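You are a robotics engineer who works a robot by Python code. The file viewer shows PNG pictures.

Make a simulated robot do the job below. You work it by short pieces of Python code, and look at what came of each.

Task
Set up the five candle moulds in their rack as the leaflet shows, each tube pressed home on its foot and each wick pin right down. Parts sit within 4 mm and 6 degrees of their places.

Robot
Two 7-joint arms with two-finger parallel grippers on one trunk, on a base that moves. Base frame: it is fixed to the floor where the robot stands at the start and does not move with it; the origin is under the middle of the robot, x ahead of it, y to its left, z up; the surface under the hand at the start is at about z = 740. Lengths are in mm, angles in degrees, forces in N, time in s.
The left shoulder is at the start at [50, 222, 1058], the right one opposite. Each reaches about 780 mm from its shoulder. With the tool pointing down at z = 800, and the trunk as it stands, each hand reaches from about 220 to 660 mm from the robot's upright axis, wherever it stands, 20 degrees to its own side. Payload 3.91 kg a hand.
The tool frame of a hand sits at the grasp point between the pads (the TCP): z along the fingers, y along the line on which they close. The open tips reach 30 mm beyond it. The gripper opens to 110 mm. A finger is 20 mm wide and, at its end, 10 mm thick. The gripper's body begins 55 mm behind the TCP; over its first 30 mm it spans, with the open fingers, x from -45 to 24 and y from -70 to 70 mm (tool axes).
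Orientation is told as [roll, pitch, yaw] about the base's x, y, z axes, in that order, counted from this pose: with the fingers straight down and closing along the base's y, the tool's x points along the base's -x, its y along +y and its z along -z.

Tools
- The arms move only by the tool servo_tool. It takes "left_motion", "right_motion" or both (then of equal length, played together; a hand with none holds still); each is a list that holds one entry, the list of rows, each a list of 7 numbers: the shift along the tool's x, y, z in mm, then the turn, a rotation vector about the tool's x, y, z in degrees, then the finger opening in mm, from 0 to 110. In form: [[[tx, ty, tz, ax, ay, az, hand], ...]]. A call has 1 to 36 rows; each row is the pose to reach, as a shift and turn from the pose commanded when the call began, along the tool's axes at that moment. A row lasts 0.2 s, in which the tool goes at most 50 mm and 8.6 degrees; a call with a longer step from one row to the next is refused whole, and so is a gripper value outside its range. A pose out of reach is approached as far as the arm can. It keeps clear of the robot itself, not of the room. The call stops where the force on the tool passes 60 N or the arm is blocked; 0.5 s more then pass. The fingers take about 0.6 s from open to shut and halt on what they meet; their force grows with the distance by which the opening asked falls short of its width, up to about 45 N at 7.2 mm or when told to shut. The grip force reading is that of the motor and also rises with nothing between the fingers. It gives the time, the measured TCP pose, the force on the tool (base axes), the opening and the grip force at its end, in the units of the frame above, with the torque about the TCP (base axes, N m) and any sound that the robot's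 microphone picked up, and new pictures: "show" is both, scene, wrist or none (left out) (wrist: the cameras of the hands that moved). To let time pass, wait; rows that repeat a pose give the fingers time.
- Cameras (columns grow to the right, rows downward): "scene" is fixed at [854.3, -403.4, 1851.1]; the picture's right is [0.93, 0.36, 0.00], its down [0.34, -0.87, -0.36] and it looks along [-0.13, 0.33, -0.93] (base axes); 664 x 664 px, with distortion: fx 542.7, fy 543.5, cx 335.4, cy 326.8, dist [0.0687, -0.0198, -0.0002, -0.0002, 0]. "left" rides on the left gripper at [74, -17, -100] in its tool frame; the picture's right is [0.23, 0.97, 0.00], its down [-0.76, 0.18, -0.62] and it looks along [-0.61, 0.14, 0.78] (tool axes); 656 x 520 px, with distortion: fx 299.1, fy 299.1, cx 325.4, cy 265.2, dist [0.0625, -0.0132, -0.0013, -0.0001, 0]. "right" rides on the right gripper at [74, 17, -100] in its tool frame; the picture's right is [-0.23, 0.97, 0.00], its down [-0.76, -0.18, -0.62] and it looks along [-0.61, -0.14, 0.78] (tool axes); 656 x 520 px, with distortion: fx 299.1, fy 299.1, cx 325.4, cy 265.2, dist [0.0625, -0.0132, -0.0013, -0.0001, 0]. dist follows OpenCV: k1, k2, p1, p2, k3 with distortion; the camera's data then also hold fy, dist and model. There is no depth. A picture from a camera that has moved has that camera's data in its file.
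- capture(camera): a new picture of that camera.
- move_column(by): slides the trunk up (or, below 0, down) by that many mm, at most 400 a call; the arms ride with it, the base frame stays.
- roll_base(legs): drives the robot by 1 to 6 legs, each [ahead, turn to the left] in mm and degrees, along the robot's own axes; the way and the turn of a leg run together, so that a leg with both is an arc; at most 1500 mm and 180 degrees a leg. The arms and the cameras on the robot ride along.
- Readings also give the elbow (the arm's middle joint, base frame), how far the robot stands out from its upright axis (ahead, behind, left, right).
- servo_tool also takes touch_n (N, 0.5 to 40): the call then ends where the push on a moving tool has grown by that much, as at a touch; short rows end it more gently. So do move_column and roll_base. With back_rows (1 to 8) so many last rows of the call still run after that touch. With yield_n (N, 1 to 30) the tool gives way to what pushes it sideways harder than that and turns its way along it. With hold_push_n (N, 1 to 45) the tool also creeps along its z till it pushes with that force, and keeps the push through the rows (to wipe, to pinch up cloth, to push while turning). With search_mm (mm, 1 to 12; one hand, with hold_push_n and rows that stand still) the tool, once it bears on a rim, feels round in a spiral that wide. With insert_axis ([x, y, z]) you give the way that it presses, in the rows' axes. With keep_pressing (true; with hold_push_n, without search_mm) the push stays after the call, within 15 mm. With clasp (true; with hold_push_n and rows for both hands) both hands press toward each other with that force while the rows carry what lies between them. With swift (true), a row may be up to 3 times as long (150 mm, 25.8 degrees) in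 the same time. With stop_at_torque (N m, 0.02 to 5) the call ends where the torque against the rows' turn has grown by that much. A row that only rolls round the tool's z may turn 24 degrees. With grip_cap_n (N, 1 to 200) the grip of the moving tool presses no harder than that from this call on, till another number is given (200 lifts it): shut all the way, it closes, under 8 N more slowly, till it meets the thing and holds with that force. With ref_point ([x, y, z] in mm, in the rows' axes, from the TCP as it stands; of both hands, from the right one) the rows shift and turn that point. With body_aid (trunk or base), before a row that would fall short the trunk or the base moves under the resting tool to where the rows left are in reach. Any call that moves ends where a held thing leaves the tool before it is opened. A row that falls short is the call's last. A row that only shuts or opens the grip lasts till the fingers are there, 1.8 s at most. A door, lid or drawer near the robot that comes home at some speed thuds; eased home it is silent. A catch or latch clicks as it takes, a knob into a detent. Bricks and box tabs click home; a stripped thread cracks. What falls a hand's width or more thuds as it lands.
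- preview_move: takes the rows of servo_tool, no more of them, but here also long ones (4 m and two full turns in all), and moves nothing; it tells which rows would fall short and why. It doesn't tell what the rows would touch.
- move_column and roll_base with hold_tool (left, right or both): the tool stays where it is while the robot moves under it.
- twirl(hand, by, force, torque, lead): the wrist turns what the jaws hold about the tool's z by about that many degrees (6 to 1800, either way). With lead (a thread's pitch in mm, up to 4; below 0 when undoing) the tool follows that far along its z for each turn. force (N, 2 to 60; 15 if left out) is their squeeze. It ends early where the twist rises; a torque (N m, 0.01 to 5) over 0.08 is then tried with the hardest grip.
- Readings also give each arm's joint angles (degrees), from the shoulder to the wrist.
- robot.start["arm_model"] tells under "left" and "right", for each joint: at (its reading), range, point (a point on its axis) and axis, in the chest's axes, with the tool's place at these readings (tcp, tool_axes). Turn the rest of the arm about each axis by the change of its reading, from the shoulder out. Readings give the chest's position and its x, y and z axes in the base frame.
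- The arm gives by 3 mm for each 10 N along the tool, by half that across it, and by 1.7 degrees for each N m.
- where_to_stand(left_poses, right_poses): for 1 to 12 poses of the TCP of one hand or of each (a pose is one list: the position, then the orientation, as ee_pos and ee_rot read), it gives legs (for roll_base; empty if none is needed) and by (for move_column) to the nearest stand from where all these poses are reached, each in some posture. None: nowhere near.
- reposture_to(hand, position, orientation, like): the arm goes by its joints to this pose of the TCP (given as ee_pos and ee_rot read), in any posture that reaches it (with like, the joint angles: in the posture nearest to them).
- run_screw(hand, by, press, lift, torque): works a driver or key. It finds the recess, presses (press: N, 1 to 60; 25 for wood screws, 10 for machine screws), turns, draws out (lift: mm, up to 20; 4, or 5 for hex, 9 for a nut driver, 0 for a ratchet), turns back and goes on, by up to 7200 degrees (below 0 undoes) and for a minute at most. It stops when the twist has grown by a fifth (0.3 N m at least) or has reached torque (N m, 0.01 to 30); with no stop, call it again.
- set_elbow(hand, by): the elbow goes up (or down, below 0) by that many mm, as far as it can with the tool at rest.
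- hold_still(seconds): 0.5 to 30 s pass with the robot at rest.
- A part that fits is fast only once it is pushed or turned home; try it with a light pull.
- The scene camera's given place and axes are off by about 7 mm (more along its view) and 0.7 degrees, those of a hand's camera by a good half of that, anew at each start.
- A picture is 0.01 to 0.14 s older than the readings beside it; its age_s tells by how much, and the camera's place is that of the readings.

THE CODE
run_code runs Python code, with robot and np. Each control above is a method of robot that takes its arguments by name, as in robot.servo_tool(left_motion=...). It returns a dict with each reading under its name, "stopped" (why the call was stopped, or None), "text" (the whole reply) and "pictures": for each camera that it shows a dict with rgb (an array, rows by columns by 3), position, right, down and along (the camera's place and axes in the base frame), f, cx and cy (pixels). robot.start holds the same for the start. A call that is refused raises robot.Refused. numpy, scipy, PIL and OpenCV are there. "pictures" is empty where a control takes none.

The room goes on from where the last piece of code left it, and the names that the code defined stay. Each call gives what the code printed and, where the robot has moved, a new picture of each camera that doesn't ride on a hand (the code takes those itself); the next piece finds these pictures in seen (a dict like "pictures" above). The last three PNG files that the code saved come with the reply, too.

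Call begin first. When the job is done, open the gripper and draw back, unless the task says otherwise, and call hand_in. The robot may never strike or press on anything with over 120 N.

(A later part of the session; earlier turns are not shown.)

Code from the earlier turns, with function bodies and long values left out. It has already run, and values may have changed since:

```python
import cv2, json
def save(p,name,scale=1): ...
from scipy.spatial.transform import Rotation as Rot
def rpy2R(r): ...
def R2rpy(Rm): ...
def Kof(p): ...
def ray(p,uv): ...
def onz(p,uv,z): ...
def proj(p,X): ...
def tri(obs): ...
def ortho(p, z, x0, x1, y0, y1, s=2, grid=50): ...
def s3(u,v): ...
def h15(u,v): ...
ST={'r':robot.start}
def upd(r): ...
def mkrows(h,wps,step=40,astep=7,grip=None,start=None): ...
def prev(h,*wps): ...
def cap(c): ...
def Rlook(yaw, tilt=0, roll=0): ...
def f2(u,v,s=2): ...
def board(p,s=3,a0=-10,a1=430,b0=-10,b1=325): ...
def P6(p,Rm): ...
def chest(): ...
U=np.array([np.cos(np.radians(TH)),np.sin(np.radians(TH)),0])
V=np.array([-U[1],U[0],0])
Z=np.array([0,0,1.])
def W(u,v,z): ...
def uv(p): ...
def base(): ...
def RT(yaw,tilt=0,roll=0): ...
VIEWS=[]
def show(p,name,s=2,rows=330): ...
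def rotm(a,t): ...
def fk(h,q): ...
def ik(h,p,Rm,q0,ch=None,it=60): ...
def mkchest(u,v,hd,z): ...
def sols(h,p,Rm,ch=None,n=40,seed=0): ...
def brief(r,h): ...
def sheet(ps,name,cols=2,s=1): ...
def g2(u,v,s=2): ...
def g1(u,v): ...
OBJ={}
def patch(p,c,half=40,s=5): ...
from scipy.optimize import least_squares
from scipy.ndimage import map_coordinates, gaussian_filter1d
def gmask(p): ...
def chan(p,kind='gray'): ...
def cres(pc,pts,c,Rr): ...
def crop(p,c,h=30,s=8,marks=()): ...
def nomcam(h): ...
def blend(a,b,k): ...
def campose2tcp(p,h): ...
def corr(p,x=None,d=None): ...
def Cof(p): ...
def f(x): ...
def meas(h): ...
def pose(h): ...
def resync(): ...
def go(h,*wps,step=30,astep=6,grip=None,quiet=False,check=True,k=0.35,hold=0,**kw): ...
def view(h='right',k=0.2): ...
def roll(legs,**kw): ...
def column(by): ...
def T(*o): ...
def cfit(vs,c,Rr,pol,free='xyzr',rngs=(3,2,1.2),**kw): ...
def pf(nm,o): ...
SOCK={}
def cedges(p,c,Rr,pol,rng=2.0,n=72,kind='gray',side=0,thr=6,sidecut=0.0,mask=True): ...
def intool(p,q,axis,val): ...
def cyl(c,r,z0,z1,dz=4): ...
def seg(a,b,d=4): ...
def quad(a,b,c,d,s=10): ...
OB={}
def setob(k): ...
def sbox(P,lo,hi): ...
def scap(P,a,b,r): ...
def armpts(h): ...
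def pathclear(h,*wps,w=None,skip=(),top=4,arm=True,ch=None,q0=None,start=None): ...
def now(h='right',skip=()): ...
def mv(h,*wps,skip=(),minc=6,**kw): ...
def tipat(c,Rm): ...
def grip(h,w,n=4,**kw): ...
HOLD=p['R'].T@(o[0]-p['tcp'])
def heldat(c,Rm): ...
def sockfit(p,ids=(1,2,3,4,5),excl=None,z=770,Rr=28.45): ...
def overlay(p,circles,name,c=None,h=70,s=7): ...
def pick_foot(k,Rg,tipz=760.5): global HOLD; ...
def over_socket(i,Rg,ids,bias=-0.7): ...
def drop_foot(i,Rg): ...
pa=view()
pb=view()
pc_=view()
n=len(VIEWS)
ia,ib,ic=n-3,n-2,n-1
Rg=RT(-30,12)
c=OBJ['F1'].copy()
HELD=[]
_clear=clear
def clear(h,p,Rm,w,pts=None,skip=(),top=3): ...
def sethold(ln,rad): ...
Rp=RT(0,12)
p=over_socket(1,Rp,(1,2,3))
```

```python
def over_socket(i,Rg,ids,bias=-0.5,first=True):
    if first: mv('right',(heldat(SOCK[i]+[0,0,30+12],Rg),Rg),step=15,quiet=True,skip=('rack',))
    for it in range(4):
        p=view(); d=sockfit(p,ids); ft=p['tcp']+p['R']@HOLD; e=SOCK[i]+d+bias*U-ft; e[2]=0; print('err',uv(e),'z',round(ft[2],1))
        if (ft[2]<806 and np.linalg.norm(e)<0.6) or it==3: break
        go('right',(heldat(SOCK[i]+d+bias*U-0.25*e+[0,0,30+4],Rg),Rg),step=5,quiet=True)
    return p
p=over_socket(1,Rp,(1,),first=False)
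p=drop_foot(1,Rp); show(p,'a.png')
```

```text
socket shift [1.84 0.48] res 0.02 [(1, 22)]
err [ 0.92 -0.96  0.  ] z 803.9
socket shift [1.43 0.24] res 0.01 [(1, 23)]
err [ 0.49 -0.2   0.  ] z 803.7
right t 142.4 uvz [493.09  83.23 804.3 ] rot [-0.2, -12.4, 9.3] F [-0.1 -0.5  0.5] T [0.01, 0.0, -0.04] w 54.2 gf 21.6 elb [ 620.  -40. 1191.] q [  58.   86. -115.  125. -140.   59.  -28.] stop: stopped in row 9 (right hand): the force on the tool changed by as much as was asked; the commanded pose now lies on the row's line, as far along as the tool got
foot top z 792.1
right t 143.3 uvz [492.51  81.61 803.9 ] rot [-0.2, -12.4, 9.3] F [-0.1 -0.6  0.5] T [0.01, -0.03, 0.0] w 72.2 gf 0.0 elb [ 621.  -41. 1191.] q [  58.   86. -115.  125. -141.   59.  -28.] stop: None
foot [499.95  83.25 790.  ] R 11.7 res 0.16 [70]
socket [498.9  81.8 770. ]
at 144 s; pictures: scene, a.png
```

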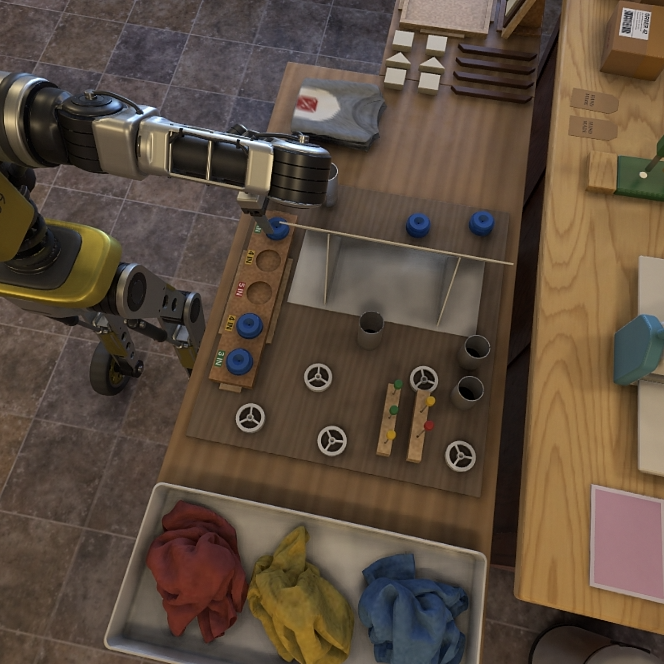

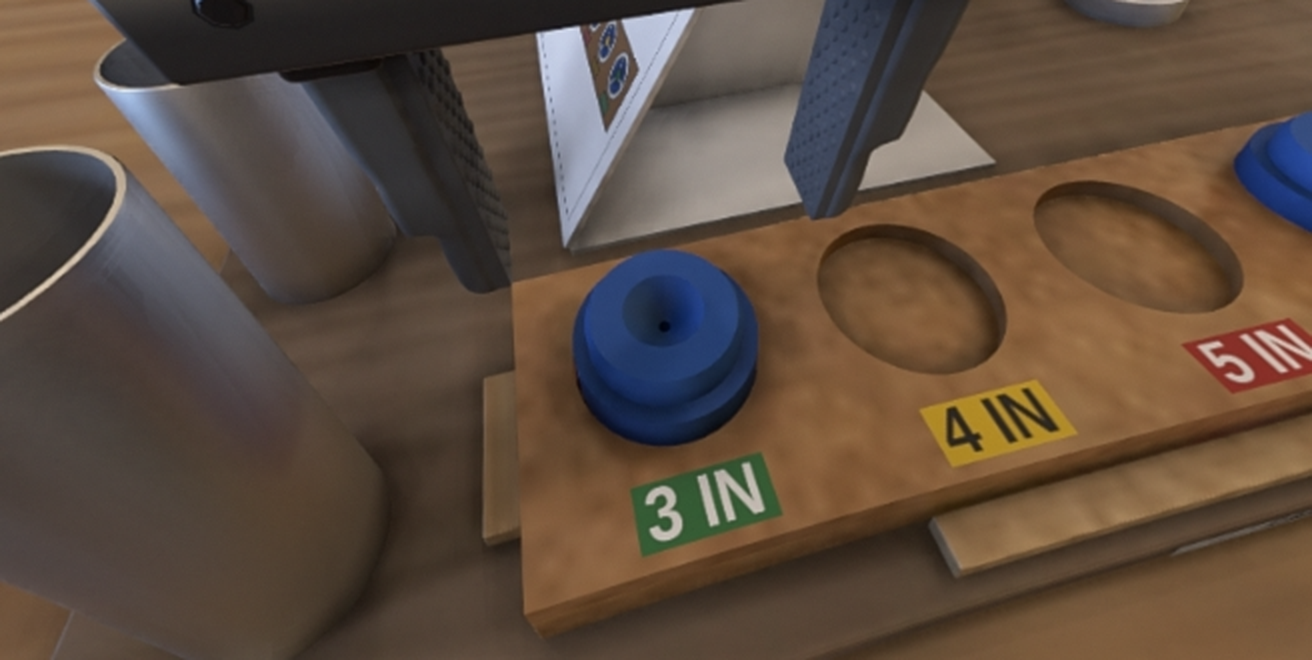

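```python
HELD.clear()
def shoulder():
    cp,cR=chest(); return uv(cp+cR@np.array([50,-222,0.]))
def driveclear(dv,dz=0):
    p,Rm=pose('right'); pts=armpts('right'); best=[]; f=chest()[1][:,0]
    for t in np.linspace(0,1,max(2,int((abs(dv)+abs(dz))/20)+1)):
        s=f*dv*t+Z*dz*t; best+=clear('right',p+s,Rm,ST['r']['right_width'],pts+s,top=1)
    b=min(best); print('drive clear',round(b[0]),b[1:]); return b[0]
def drive(dv,minc=25):
    assert driveclear(dv)>minc
    r=roll([[dv,0]]); print('shoulder',shoulder()); return r
def lift(dz,minc=15):
    assert driveclear(0,dz)>minc
    r=column(dz); print('shoulder',shoulder()); return r
r=mv('right',(W(490,82,930),Rp),(W(480,150,970),Rp))
r=drive(130)
Rg=RT(-35,18); c=OBJ['F2'].copy(); c[2]=762
r=mv('right',(W(650,250,950),RT(-20,18)),(tipat(c,Rg)+[0,0,110],Rg),(tipat(c,Rg)+[0,0,50],Rg),grip=72)
pathclear('right',(tipat(c,Rg),Rg),skip=('F2',))
p=view(); show(p,'a.png'); OBJ['F2']=pf('F2',cfit([p],OBJ['F2'],11.7,1,free='xy',thr=1))[0]
```

```text
clear [(37, 'TA', 'finger', '1/11'), (42, 'TA', 'tip', '7/11'), (52, 'board', 'tip', '2/11'), (53, 'Fs1', 'tip', '1/11')]  ('elb', array([ 623.,  -65., 1217.]))
right t 146.0 uvz [481.29 149.63 969.9 ] rot [0.1, -11.7, 9.7] F [0.  0.7 0. ] T [0.01, -0.01, 0.02] w 72.2 gf 0.0 elb [ 624.  -66. 1218.] q [  72.   94.  -88.  135. -109.   86.  -46.] stop: None
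drive clear 64 ('TA', 'tip')
base u,v,head [102.1   2.2  91. ] chest [  99.6     2.42 1217.9 ] None [373.0, 293.0, 554.0, 583.0]
   > stops so far: 1
shoulder [ 320.62   56.59 1217.88]
clear [(34, 'F2', 'tip', '29/29'), (42, 'board', 'tip', '29/29'), (56, 'board', 'finger', '29/29'), (60, 'F2', 'finger', '29/29')]  ('elb', array([ 619.,   47., 1215.]))
right t 151.0 uvz [808.77 172.94 840.4 ] rot [-0.2, -17.9, -25.2] F [ 0.1 -0.  -0.1] T [0.02, 0.02, 0.0] w 72.2 gf 0.0 elb [ 620.   48. 1219.] q [  62.   96. -113.   69.  -88.   47.  -75.] stop: None
clear [(17, 'board', 'tip', '4/4'), (30, 'board', 'finger', '4/4'), (58, 'board', 'body', '4/4'), (78, 'board', 'bump', '4/4')]  ('elb', array([ 617.,   87., 1191.]))
F2 [817.18 167.84 777.7 ] R 11.7 res 0.04 [47]
at 151 s; pictures: scene, a.png
```

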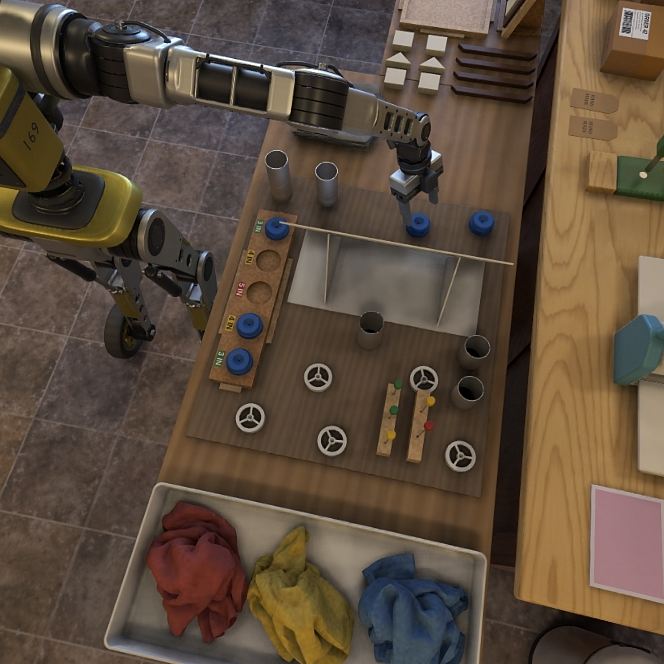

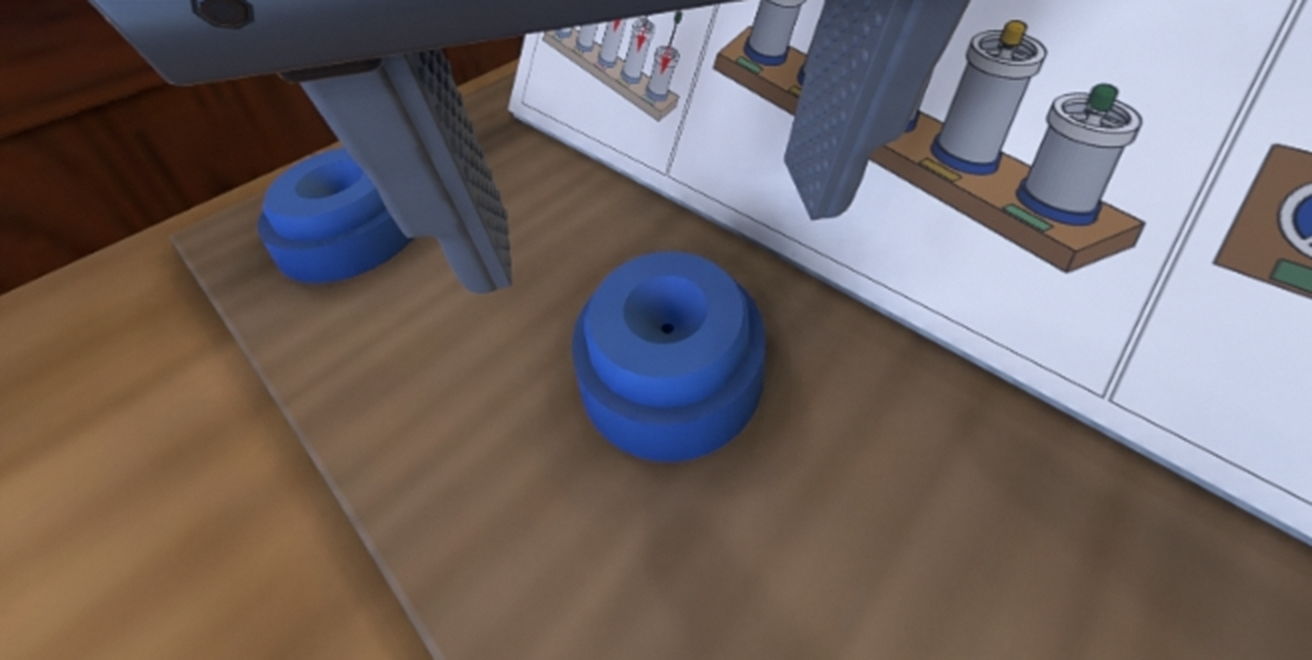

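```python
p=pick_foot('F2',Rg,762); sethold(30,27.6); show(p,'a.png')
Rp=RT(0,18)
r=mv('right',(W(780,200,950),Rg),(W(600,290,965),RT(-10,18)),(W(470,300,965),Rp))
r=drive(-330)
r=mv('right',(heldat(SOCK[3]+[0,0,130],Rp),Rp),(heldat(SOCK[3]+[0,0,65],Rp),Rp),step=20); now()
p=over_socket(3,Rp,(3,)); show(p,'b.png'); now(skip=('rack',))
```

```text
clear [(23, 'board', 'tip', '3/3'), (36, 'board', 'finger', '3/3'), (64, 'board', 'body', '3/3'), (79, 'F3', 'tip', '3/3')]  ('elb', array([ 619.,   78., 1199.]))
F2 [816.54 168.68 777.7 ] R 11.7 res 0.14 [45]
right t 153.9 uvz [809.51 174.34 790.2 ] rot [-0.2, -17.9, -25.2] F [ 0.2  0.6 -0.5] T [0.0, 0.03, 0.01] w 72.2 gf 0.1 elb [ 617.   88. 1191.] q [  55.   86. -118.   60.  -77.   38.  -78.] stop: None
right t 155.7 uvz [809.1  174.31 790.1 ] rot [0.2, -18.2, -25.3] F [0.8 0.4 0.4] T [0.02, 0.0, -0.02] w 53.8 gf 22.0 elb [ 616.   87. 1189.] q [  55.   86. -118.   60.  -78.   38.  -77.] stop: None
in hand [816.75 168.89 822.42] R 11.7 res 0.21 [63]
   bottom-top [  2.16  -1.91 -29.7 ]
HOLD [-4.88  0.2  14.88]
clear [(54, 'board', 'held', '1/32'), (55, 'board', 'tip', '1/32'), (69, 'board', 'finger', '1/32'), (70, 'TA', 'held', '31/32')]  ('elb', array([ 616.,  105., 1204.]))
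right t 160.7 uvz [469.46 300.92 964.1 ] rot [0.1, -18.1, 9.1] F [ 0.6 -0.  -0.2] T [0.03, 0.03, 0.0] w 53.8 gf 21.1 elb [ 615.  105. 1202.] q [  65.   85.  -82.  133. -115.   93.  -38.] stop: None
drive clear 47 ('TA', 'held')
base u,v,head [ 102.8 -330.4   91.3] chest [ 105.94 -327.05 1220.8 ] None [373.0, 293.0, 554.0, 580.0]
   > stops so far: 1
shoulder [ 326.97 -272.9  1220.82]
clear [(33, 'Fs4', 'held', '11/11'), (34, 'Fs4', 'tip', '11/11'), (35, 'rack', 'held', '11/11'), (46, 'rack', 'tip', '11/11')]  ('elb', array([ 621., -231., 1188.]))
right t 165.7 uvz [491.11 -83.77 848.5 ] rot [0.2, -18.1, 9.6] F [0.1 0.3 0.1] T [0.04, 0.05, -0.02] w 53.8 gf 21.4 elb [ 622. -234. 1188.] q [  48.   85.  -94.  129. -136.   74.  -30.] stop: None
now [(33, 'Fs4', 'held'), (34, 'Fs4', 'tip'), (35, 'rack', 'held'), (46, 'rack', 'tip')]
clear [(21, 'Fs4', 'tip', '2/2'), (26, 'Fs4', 'held', '2/2'), (36, 'Fs4', 'finger', '2/2'), (68, 'board', 'fore', '2/2')]  ('elb', array([ 618., -223., 1176.]))
socket shift [0.66 0.08] res 0.04 [(3, 34)]
err [-0.2  -0.24  0.  ] z 812.6
socket shift [1.72 0.24] res 0.02 [(3, 26)]
err [ 1.1  -0.22  0.  ] z 804.4
socket shift [ 1.68 -0.39] res 0.01 [(3, 26)]
err [ 0.02 -0.7   0.  ] z 804.4
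socket shift [1.56 0.65] res 0.05 [(3, 27)]
err [-0.13  0.77  0.  ] z 804.4
now [(18, 'Fs4', 'tip'), (26, 'Fs4', 'held'), (29, 'Fs4', 'finger'), (65, 'board', 'fore')]
at 168 s; pictures: scene, a.png, b.png
```

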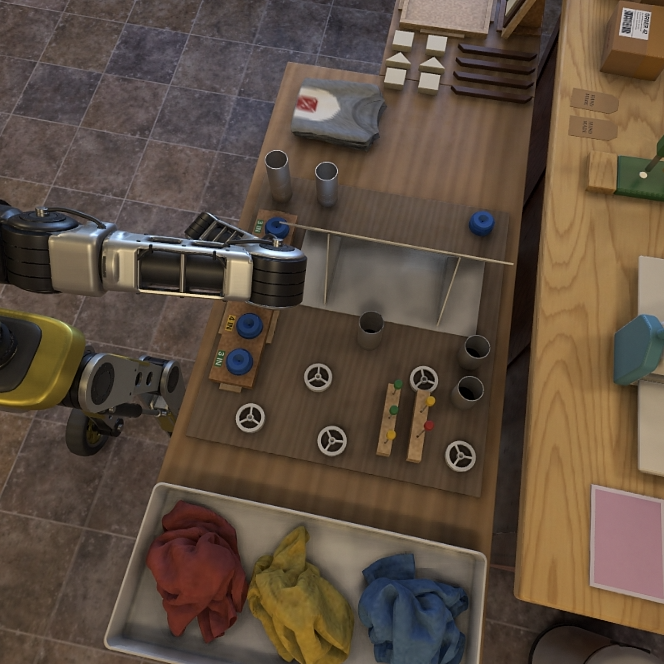

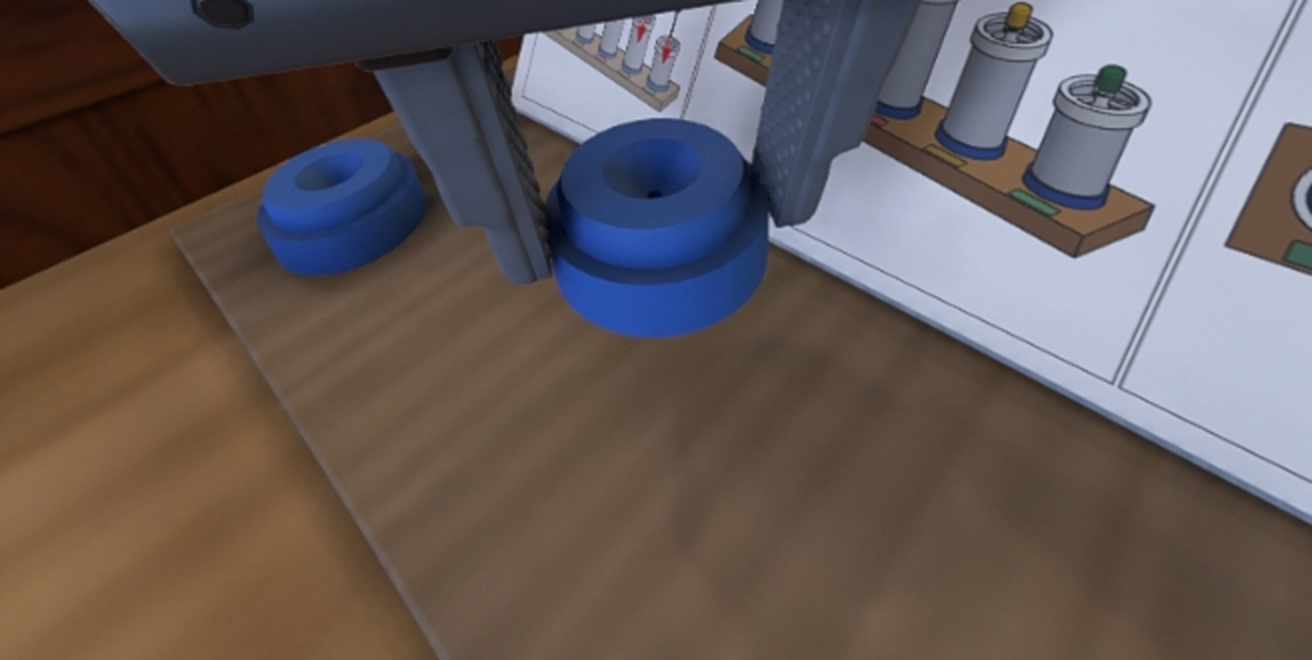

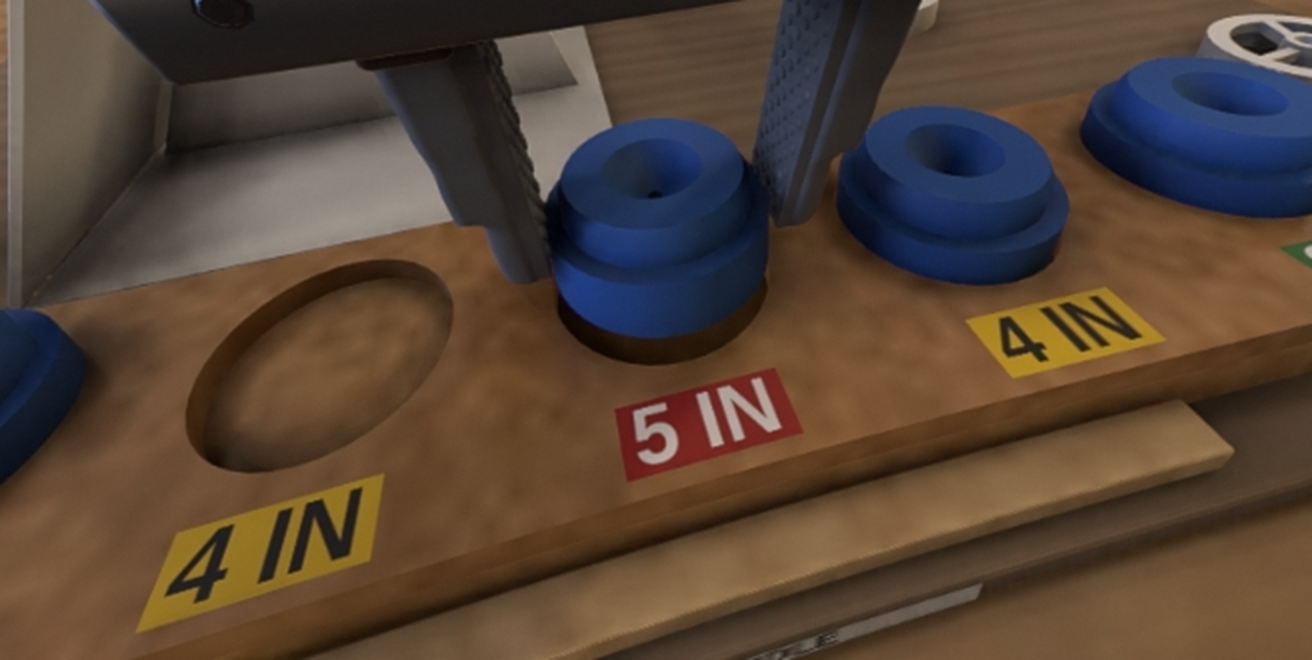

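```python
go('right',(pose('right')[0]+0.4*V,pose('right')[1]),quiet=True)
p=drop_foot(3,Rp); show(p,'a.png')
```

```text
right t 170.4 uvz [489.86 -82.14 807.9 ] rot [0.3, -17.6, 9.7] F [-3.1 -0.8 -0.3] T [-0.02, 0.04, -0.04] w 53.5 gf 26.1 elb [ 613. -216. 1167.] q [  44.   80.  -96.  122. -140.   70.  -28.] stop: stopped in row 7 (right hand): the force on the tool changed by as much as was asked; the commanded pose now lies on the row's line, as far along as the tool got
foot top z 795.2
NOT IN
at 170 s; pictures: scene, a.png
```

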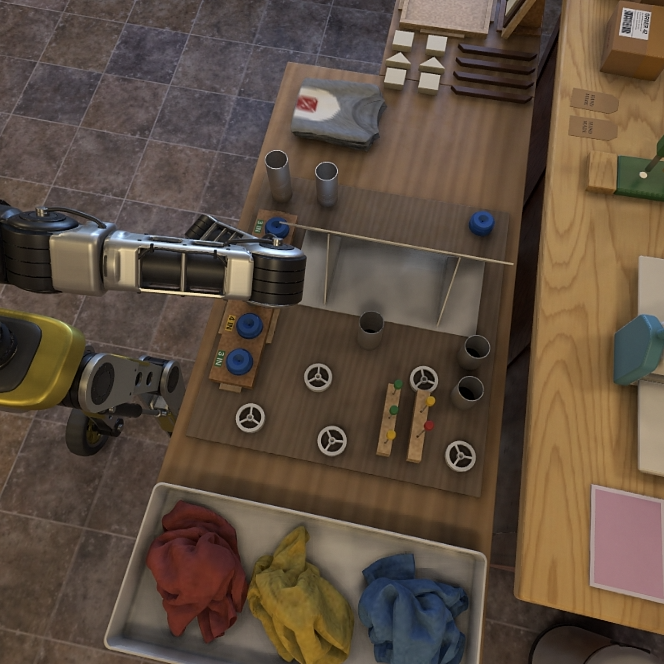

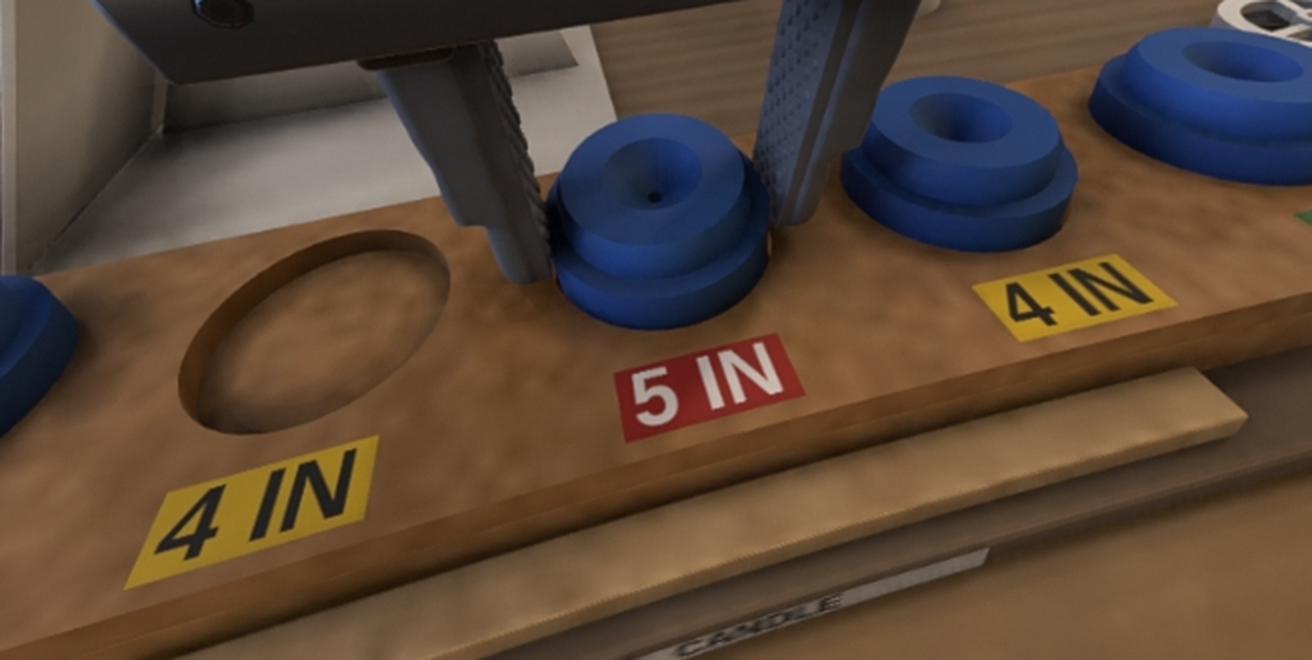

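```python
def basis(n):
    n=n/np.linalg.norm(n); a=U-n*(U@n); a/=np.linalg.norm(a); return a,np.cross(n,a),n
def cedges3(p,c,n,Rr,pol,rng=2.0,N=72,kind='gray',side=0,thr=6,sidecut=0.0,mask=True):
    pc=corr(p); img=chan(p,kind); m=gmask(p) if mask else np.ones(img.shape,np.uint8); a,b,n=basis(n)
    rs=np.arange(-rng,rng+1e-6,0.1); out=[]
    for t in np.linspace(0,2*np.pi,N,endpoint=False):
        di=np.cos(t)*a+np.sin(t)*b
        vw=c+Rr*di-pc['position']; vw-=n*(vw@n); vw/=np.linalg.norm(vw)
        if side and side*(di@vw)<sidecut: continue
        q=proj(pc,c+(Rr+rs)[:,None]*di)
        if q.min()<1 or q[:,0].max()>img.shape[1]-2 or q[:,1].max()>img.shape[0]-2: continue
        if not m[q[:,1].astype(int),q[:,0].astype(int)].all(): continue
        v=map_coordinates(img,[q[:,1],q[:,0]],order=3,prefilter=False)
        if pol==2: g=v-max(v[0],v[-1])
        else:
            g=np.gradient(gaussian_filter1d(v,2,mode='nearest'))/np.linalg.norm(q[1]-q[0]); g=np.abs(g) if pol==0 else g*pol
        i=np.argmax(g)
        if i<2 or i>len(rs)-3 or g[i]<thr: continue
        out.append(q[i])
    return np.array(out).reshape(-1,2)
def cres3(pc,pts,c,n,Rr):
    d=ray(pc,pts); X=pc['position']+d*(((c-pc['position'])@n)/(d@n))[:,None]; e=X-c; r=np.linalg.norm(e,axis=1)
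    return np.sign(r-Rr)*np.linalg.norm(proj(pc,c+e*(Rr/r)[:,None])-pts,axis=1)
def nof(a,b):
    n=Z+np.tan(np.radians(a))*U+np.tan(np.radians(b))*V; return n/np.linalg.norm(n)
def mfit(vs,model,c,tilt=(0,0),sig=(5,5,1,10,3),rngs=(3,2,1.2),name=''):
    # model: list of (depth below the top, radius, kwargs for edges); x = shift u,v,z and lean of the axis toward u,v
    x=np.r_[0,0,0,tilt].astype(float); x0=x.copy()
    for rg in rngs:
        cc=c+x[0]*U+x[1]*V+x[2]*Z; n=nof(*x[3:]); ob=[]
        for p in vs:
            for dp,Rr,kw in model:
                e=cedges3(p,cc-dp*n,n,Rr,rng=rg,**kw)
                if len(e)>3: ob.append((corr(p),e,dp,Rr))
        def f(x):
            cc=c+x[0]*U+x[1]*V+x[2]*Z; n=nof(*x[3:])
            return np.concatenate([cres3(pc,e,cc-dp*n,n,Rr) for pc,e,dp,Rr in ob]+[(x-x0)/np.array(sig)])
        s=least_squares(f,x,loss='cauchy',f_scale=0.6); x=s.x
    cc=c+x[0]*U+x[1]*V+x[2]*Z
    print(name,'top',uv(cc),'lean u,v',x[3:],'res',round(np.median(np.abs(s.fun)),2),[len(o[1]) for o in ob]); return cc,nof(*x[3:])
def ovl(p,circ,name=None,h=80,s=7,c=None,gain=1.5):
    pc=corr(p); c=np.round(proj(pc,circ[0][0])[0] if c is None else c).astype(int)
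    a=np.clip(crop(p,c,h,s).astype(float)*gain,0,255).astype(np.uint8)
    for cc,n,Rr,col in circ:
        th=np.linspace(0,2*np.pi,60); e1,e2,_=basis(n); q=proj(pc,cc+Rr*(np.cos(th)[:,None]*e1+np.sin(th)[:,None]*e2))
        for m in q: cv2.circle(a,tuple(int(t) for t in np.round((m-c+h+.5)*s-.5)),2,col,-1)
    a=a[::-1,::-1]
    if name: save(a,name)
    return a
FOOT=[(0,11.7,dict(pol=0,thr=1)),(0,21.4,dict(pol=-1,kind='blue',thr=3,side=1,sidecut=0.5)),(0,21.4,dict(pol=0,kind='b',thr=1,side=-1,sidecut=0.0)),(10.2,27.3,dict(pol=0,kind='b',thr=1,side=-1,sidecut=0.5))]
FOOTB=FOOT+[(26.5,27.3,dict(pol=-1,kind='blue',thr=3,side=-1,sidecut=0.3))]
mfit([VIEWS[12]],FOOTB,W(627.3,-141.9,777.7),name='on mat')
mfit([VIEWS[13]],FOOTB,W(627.2,-142.1,827.6),name='F4 held')
q=VIEWS[-2]; mfit([q],FOOTB,q['tcp']+q['R']@HOLD,name='before')
cc,n=mfit([p],FOOT,p['tcp']+p['R']@HOLD,tilt=(-9,0),name='now'); d=sockfit(p,(2,)); print(uv(SOCK[3]+d),'bottom',uv(cc-30*n))
ovl(p,[(cc,n,21.4,(255,0,0)),(cc,n,11.7,(255,0,0)),(cc-10.2*n,n,27.3,(255,0,0)),(SOCK[3]+d,Z,28.45,(0,255,0))],'a.png');
```

```text
on mat top [ 627.21 -141.84  777.99] lean u,v [ 0.3  -0.39] res 0.13 [72, 29, 30, 18, 23]
F4 held top [ 627.85 -142.29  826.9 ] lean u,v [ 0.31 -0.22] res 0.16 [62, 29, 29, 17, 23]
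before top [502.39 -81.6  803.65] lean u,v [ 0.98 -0.03] res 0.17 [70, 28, 29, 19, 24]
now top [498.52 -81.42 794.11] lean u,v [-6.66  1.69] res 0.14 [68, 28, 28, 18]
socket shift [ 1.12 -0.9 ] res 0.39 [(2, 72)]
[501.45 -82.29 770.  ] bottom [502.   -82.3  764.33]
at 170 s; pictures: a.png
```

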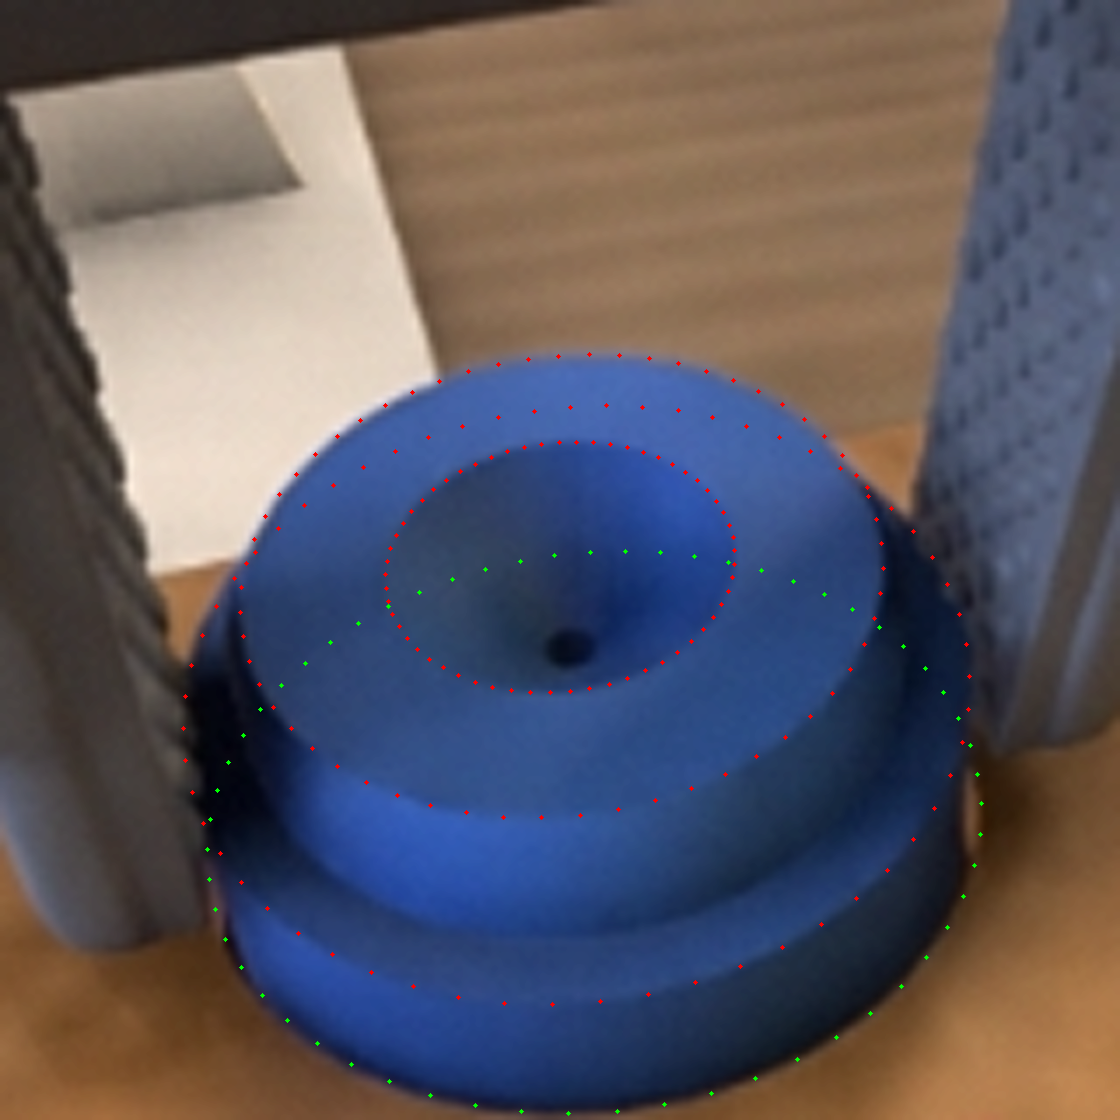

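```python
def level(n,Rm):
    ax=np.cross(n,Z); s=np.linalg.norm(ax)
    return Rm if s<1e-6 else Rot.from_rotvec(ax/s*np.arcsin(s)).as_matrix()@Rm
def foot_in_hand(tilt=(0,0)):
    global HOLD
    p=view(); cc,n=mfit([p],FOOTB,p['tcp']+p['R']@HOLD,tilt=tilt,name='held foot'); HOLD=p['R'].T@(cc-p['tcp']); return p,cc,n
HOLD=p['R'].T@(cc-p['tcp'])
R1=pose('right')[1]; R2=level(n,R1)
r=go('right',(pose('right')[0]+[0,0,8],R1),(heldat(SOCK[3]+[0,0,44]+0.5*U,R2),R2),step=4,astep=3)
p,cc,n=foot_in_hand(); Rp=level(n,p['R']); print(R2rpy(Rp))
p=over_socket(3,Rp,(3,),bias=-0.6,first=False)
p=drop_foot(3,Rp); show(p,'a.png')
```

```text
right t 172.6 uvz [495.63 -82.21 828.9 ] rot [1.9, -11.4, 9.3] F [-1.  -0.4 -0.7] T [0.0, -0.01, -0.02] w 53.5 gf 25.4 elb [ 623. -244. 1195.] q [  45.   87.  -94.  125. -134.   62.  -34.] stop: None
held foot top [501.65 -81.31 814.14] lean u,v [-0.05 -0.13] res 0.14 [68, 28, 28, 17, 23]
[  1.83 -11.09   9.31]
socket shift [ 0.1 -0.1] res 0.01 [(3, 33)]
err [-2.04 -0.2   0.  ] z 814.1
socket shift [0.86 0.68] res 0.01 [(3, 24)]
err [0.27 0.71 0.  ] z 803.6
socket shift [0.34 0.75] res 0.0 [(3, 27)]
err [-0.63  0.8   0.  ] z 804.0
socket shift [0.81 0.2 ] res 0.01 [(3, 23)]
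err [-0.04 -1.21  0.  ] z 804.2
right t 177.1 uvz [494.8  -81.15 805.7 ] rot [1.5, -11.0, 9.3] F [-0.2 -1.   0.3] T [-0.02, 0.0, 0.0] w 53.5 gf 26.3 elb [ 622. -231. 1178.] q [  43.   84.  -95.  121. -136.   60.  -32.] stop: stopped in row 9 (right hand): the force on the tool changed by as much as was asked; the commanded pose now lies on the row's line, as far along as the tool got
foot top z 791.2
right t 178.1 uvz [494.7  -81.14 805.7 ] rot [1.5, -11.0, 9.3] F [0.2 0.1 0.1] T [-0.02, 0.0, 0.0] w 71.7 gf 0.0 elb [ 619. -233. 1182.] q [  43.   84.  -95.  121. -136.   60.  -32.] stop: None
foot [502.61 -80.6  790.  ] R 11.7 res 0.15 [53]
socket [500.33 -81.39 770.  ]
at 179 s; pictures: scene, a.png
```

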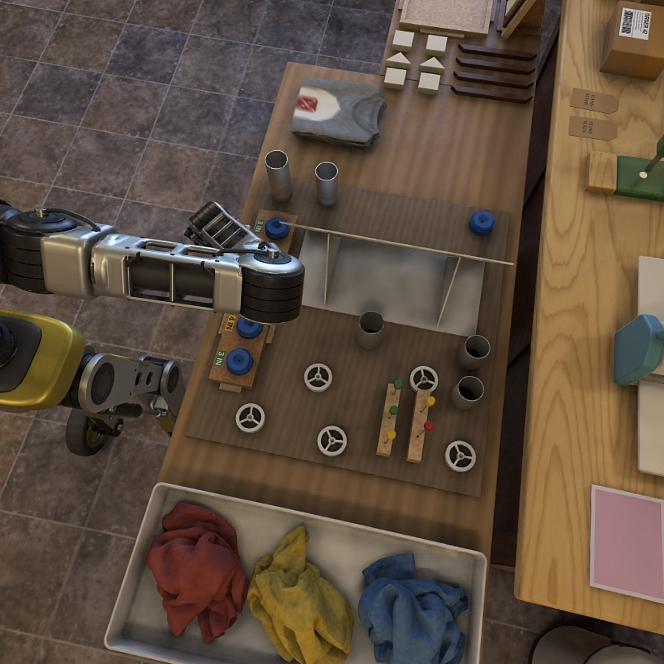

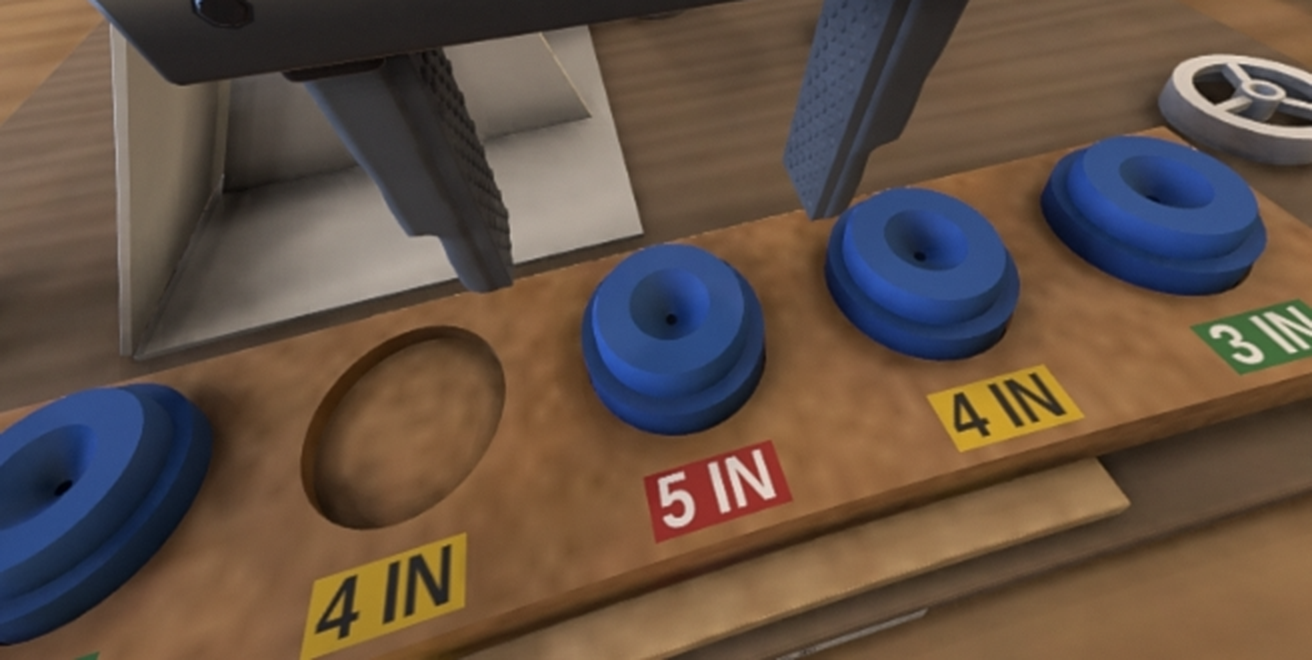

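```python
HELD.clear()
for i in (3,4): mfit([p],FOOT,SOCK[i]+[0,0,20]+1.5*U,name='foot %d'%i)
r=mv('right',(W(480,-60,950),RT(0,15)),(W(470,-10,990),RT(0,20)))
r=drive(490)
Rg=RT(-5,28)
r=mv('right',(W(620,400,1000),RT(-5,24)),(W(780,260,990),Rg))
r=lift(-110); brief(ST['r'],'right'); now()
c=OBJ['F3'].copy(); c[2]=763
pathclear('right',(tipat(c,Rg)+[0,0,80],Rg),(tipat(c,Rg)+5*U,Rg),skip=('F3',),top=6); prev('right',(tipat(c,Rg)+[0,0,80],Rg),(tipat(c,Rg)+5*U,Rg));
```

```text
foot 3 top [501.3  -80.64 792.13] lean u,v [0.48 0.17] res 0.12 [71, 28, 30, 18]
foot 4 top [ 502.11 -161.6   791.7 ] lean u,v [ 0.23 -0.1 ] res 0.13 [64, 23, 31, 20]
clear [(47, 'board', 'bump', '5/12'), (52, 'Fs3', 'tip', '1/12'), (54, 'Fs4', 'tip', '1/12'), (56, 'board', 'body', '2/12')]  ('elb', array([ 616., -205., 1196.]))
right t 180.9 uvz [469.   -11.17 990.5 ] rot [-0.1, -20.0, 9.7] F [-0.3  0.9  0.4] T [-0.01, 0.01, 0.0] w 71.7 gf 0.0 elb [ 618. -206. 1191.] q [  62.   80.  -72.  131. -112.  101.  -39.] stop: None
drive clear 71 ('board', 'tip')
base u,v,head [ 96.5 164.9  91.5] chest [  96.57  163.18 1221.8 ] None [373.0, 293.0, 554.0, 577.0]
   > stops so far: 1
shoulder [ 317.3   218.54 1221.78]
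clear [(156, 'TB', 'tip', '19/28'), (167, 'TB', 'finger', '20/28'), (170, 'shirt', 'tip', '1/28'), (191, 'TB', 'cam', '28/28')]  ('elb', array([ 557.,   67., 1315.]))
right t 187.5 uvz [779.91 259.57 989.6 ] rot [0.2, -27.7, 4.4] F [-0.2  0.  -0.2] T [0.01, 0.02, 0.01] w 71.7 gf 0.1 elb [ 555.   67. 1313.] q [  59.  132.  -96.  106. -110.   49.  -94.] stop: None
drive clear 94 ('shirt', 'tip')
chest [  95.78  162.71 1109.9 ] [-353.0, 130.0] None
shoulder [ 316.51  218.07 1109.9 ]
right t 189.4 uvz [780.5  259.47 880.2 ] rot [0.2, -27.8, 4.4] F [ 0.  -0.5  0.4] T [-0.01, 0.0, 0.01] w 71.7 gf 0.2 elb [ 556.   68. 1200.] q [  59.  132.  -96.  106. -110.   50.  -94.] stop: None
now [(95, 'shirt', 'tip'), (98, 'TB', 'cam'), (101, 'shirt', 'finger'), (128, 'shirt', 'body')]
clear [(44, 'board', 'tip', '18/18'), (50, 'board', 'finger', '18/18'), (70, 'board', 'body', '18/18'), (76, 'bench', 'tip', '16/18'), (85, 'bench', 'bump', '18/18'), (85, 'bench', 'finger', '18/18')]  ('elb', array([ 607.,  156., 1086.]))
every row is in reach
at 189 s; pictures: scene
```

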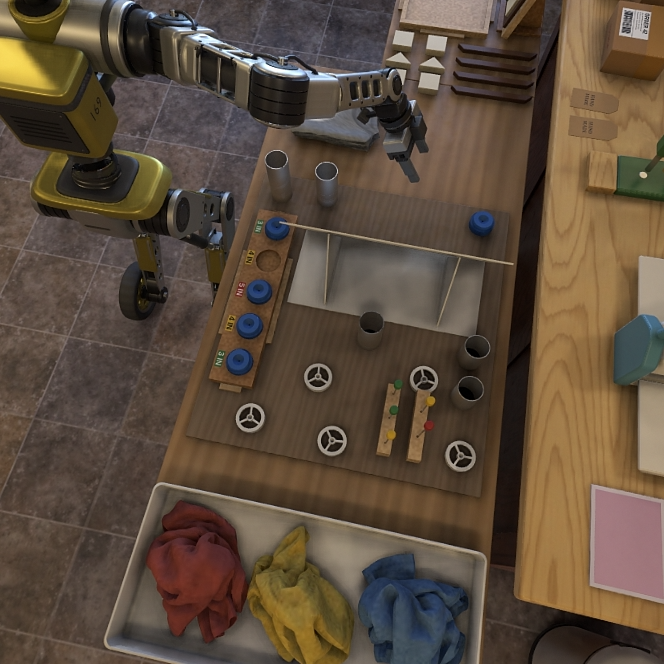

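```python
def fwd(Rm):
    f=-Rm[:,0].copy(); f[2]=0; return f/np.linalg.norm(f)
def pick_foot(k,Rg,tipz=760.5,fw=0):
    global HOLD
    def tg(): c=OBJ[k].copy(); c[2]=tipz; return tipat(c,Rg)+fw*fwd(Rg)
    mv('right',(tg()+[0,0,14],Rg),skip=(k,),step=12,touch_n=8,quiet=True)
    p=view(); cc,n=mfit([p],FOOTB,OBJ[k],sig=(5,5,0.4,1,1),name=k); OBJ[k]=np.r_[cc[:2],777.7]
    r=go('right',(tg(),Rg),step=6,touch_n=8); assert not r['stopped']
    r=grip('right',0,grip_cap_n=30); assert 52<r['right_width']<57
    pg=pose('right'); go('right',(pg[0]+[0,0,45],Rg),step=15,quiet=True)
    HOLD=pg[1].T@(OBJ[k]-pg[0]); p,cc,n=foot_in_hand(); print('HOLD',HOLD); OB.pop(k); sethold(30,27.6); return p,n
r=mv('right',(tipat(c,Rg)+[0,0,60],Rg),step=20); now()
p=view(); cc,n=mfit([p],FOOTB,OBJ['F3'],sig=(5,5,0.4,1,1),name='F3'); OBJ['F3']=np.r_[cc[:2],777.7]; show(p,'a.png')
p,n=pick_foot('F3',Rg,763,fw=4); show(p,'b.png')
```

```text
clear [(43, 'F3', 'tip', '12/12'), (67, 'F3', 'finger', '12/12'), (72, 'board', 'tip', '12/12'), (79, 'bench', 'tip', '12/12')]  ('elb', array([ 600.,  127., 1124.]))
right t 191.7 uvz [944.18 204.81 848.2 ] rot [-0.3, -28.0, 5.2] F [ 0.6  0.1 -0.3] T [-0.01, 0.04, 0.03] w 71.7 gf 0.0 elb [ 600.  130. 1127.] q [  76.  112. -115.   51.  -78.   42. -142.] stop: None
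now [(42, 'F3', 'tip'), (66, 'F3', 'finger'), (72, 'board', 'tip'), (79, 'bench', 'tip')]
F3 top [960.24 202.56 778.36] lean u,v [ 0.38 -0.35] res 0.13 [68, 28, 32, 20, 24]
clear [(48, 'board', 'tip', '4/4'), (57, 'board', 'finger', '4/4'), (75, 'bench', 'tip', '3/4'), (77, 'board', 'body', '4/4')]  ('elb', array([ 607.,  153., 1095.]))
F3 top [960.94 201.84 776.61] lean u,v [ 0.4  -0.34] res 0.15 [71, 28, 32, 20, 24]
right t 195.7 uvz [951.24 202.19 788.7 ] rot [-0.3, -28.3, 4.6] F [ 0.6 -0.2 -0.1] T [-0.01, 0.01, 0.0] w 71.7 gf 0.1 elb [ 610.  159. 1088.] q [  96.  105. -144.   39.  -66.   35. -149.] stop: None
right t 197.9 uvz [950.7  201.98 788.8 ] rot [0.1, -28.1, 4.9] F [-0.3 -1.6 -0.2] T [-0.01, -0.06, -0.03] w 54.9 gf 26.2 elb [ 607.  160. 1086.] q [  96.  106. -144.   39.  -66.   35. -150.] stop: None
held foot top [960.37 201.44 821.62] lean u,v [ 0.37 -0.1 ] res 0.18 [71, 28, 28, 20, 24]
HOLD [-2.14  0.12 15.8 ]
at 199 s; pictures: scene, a.png, b.png
```

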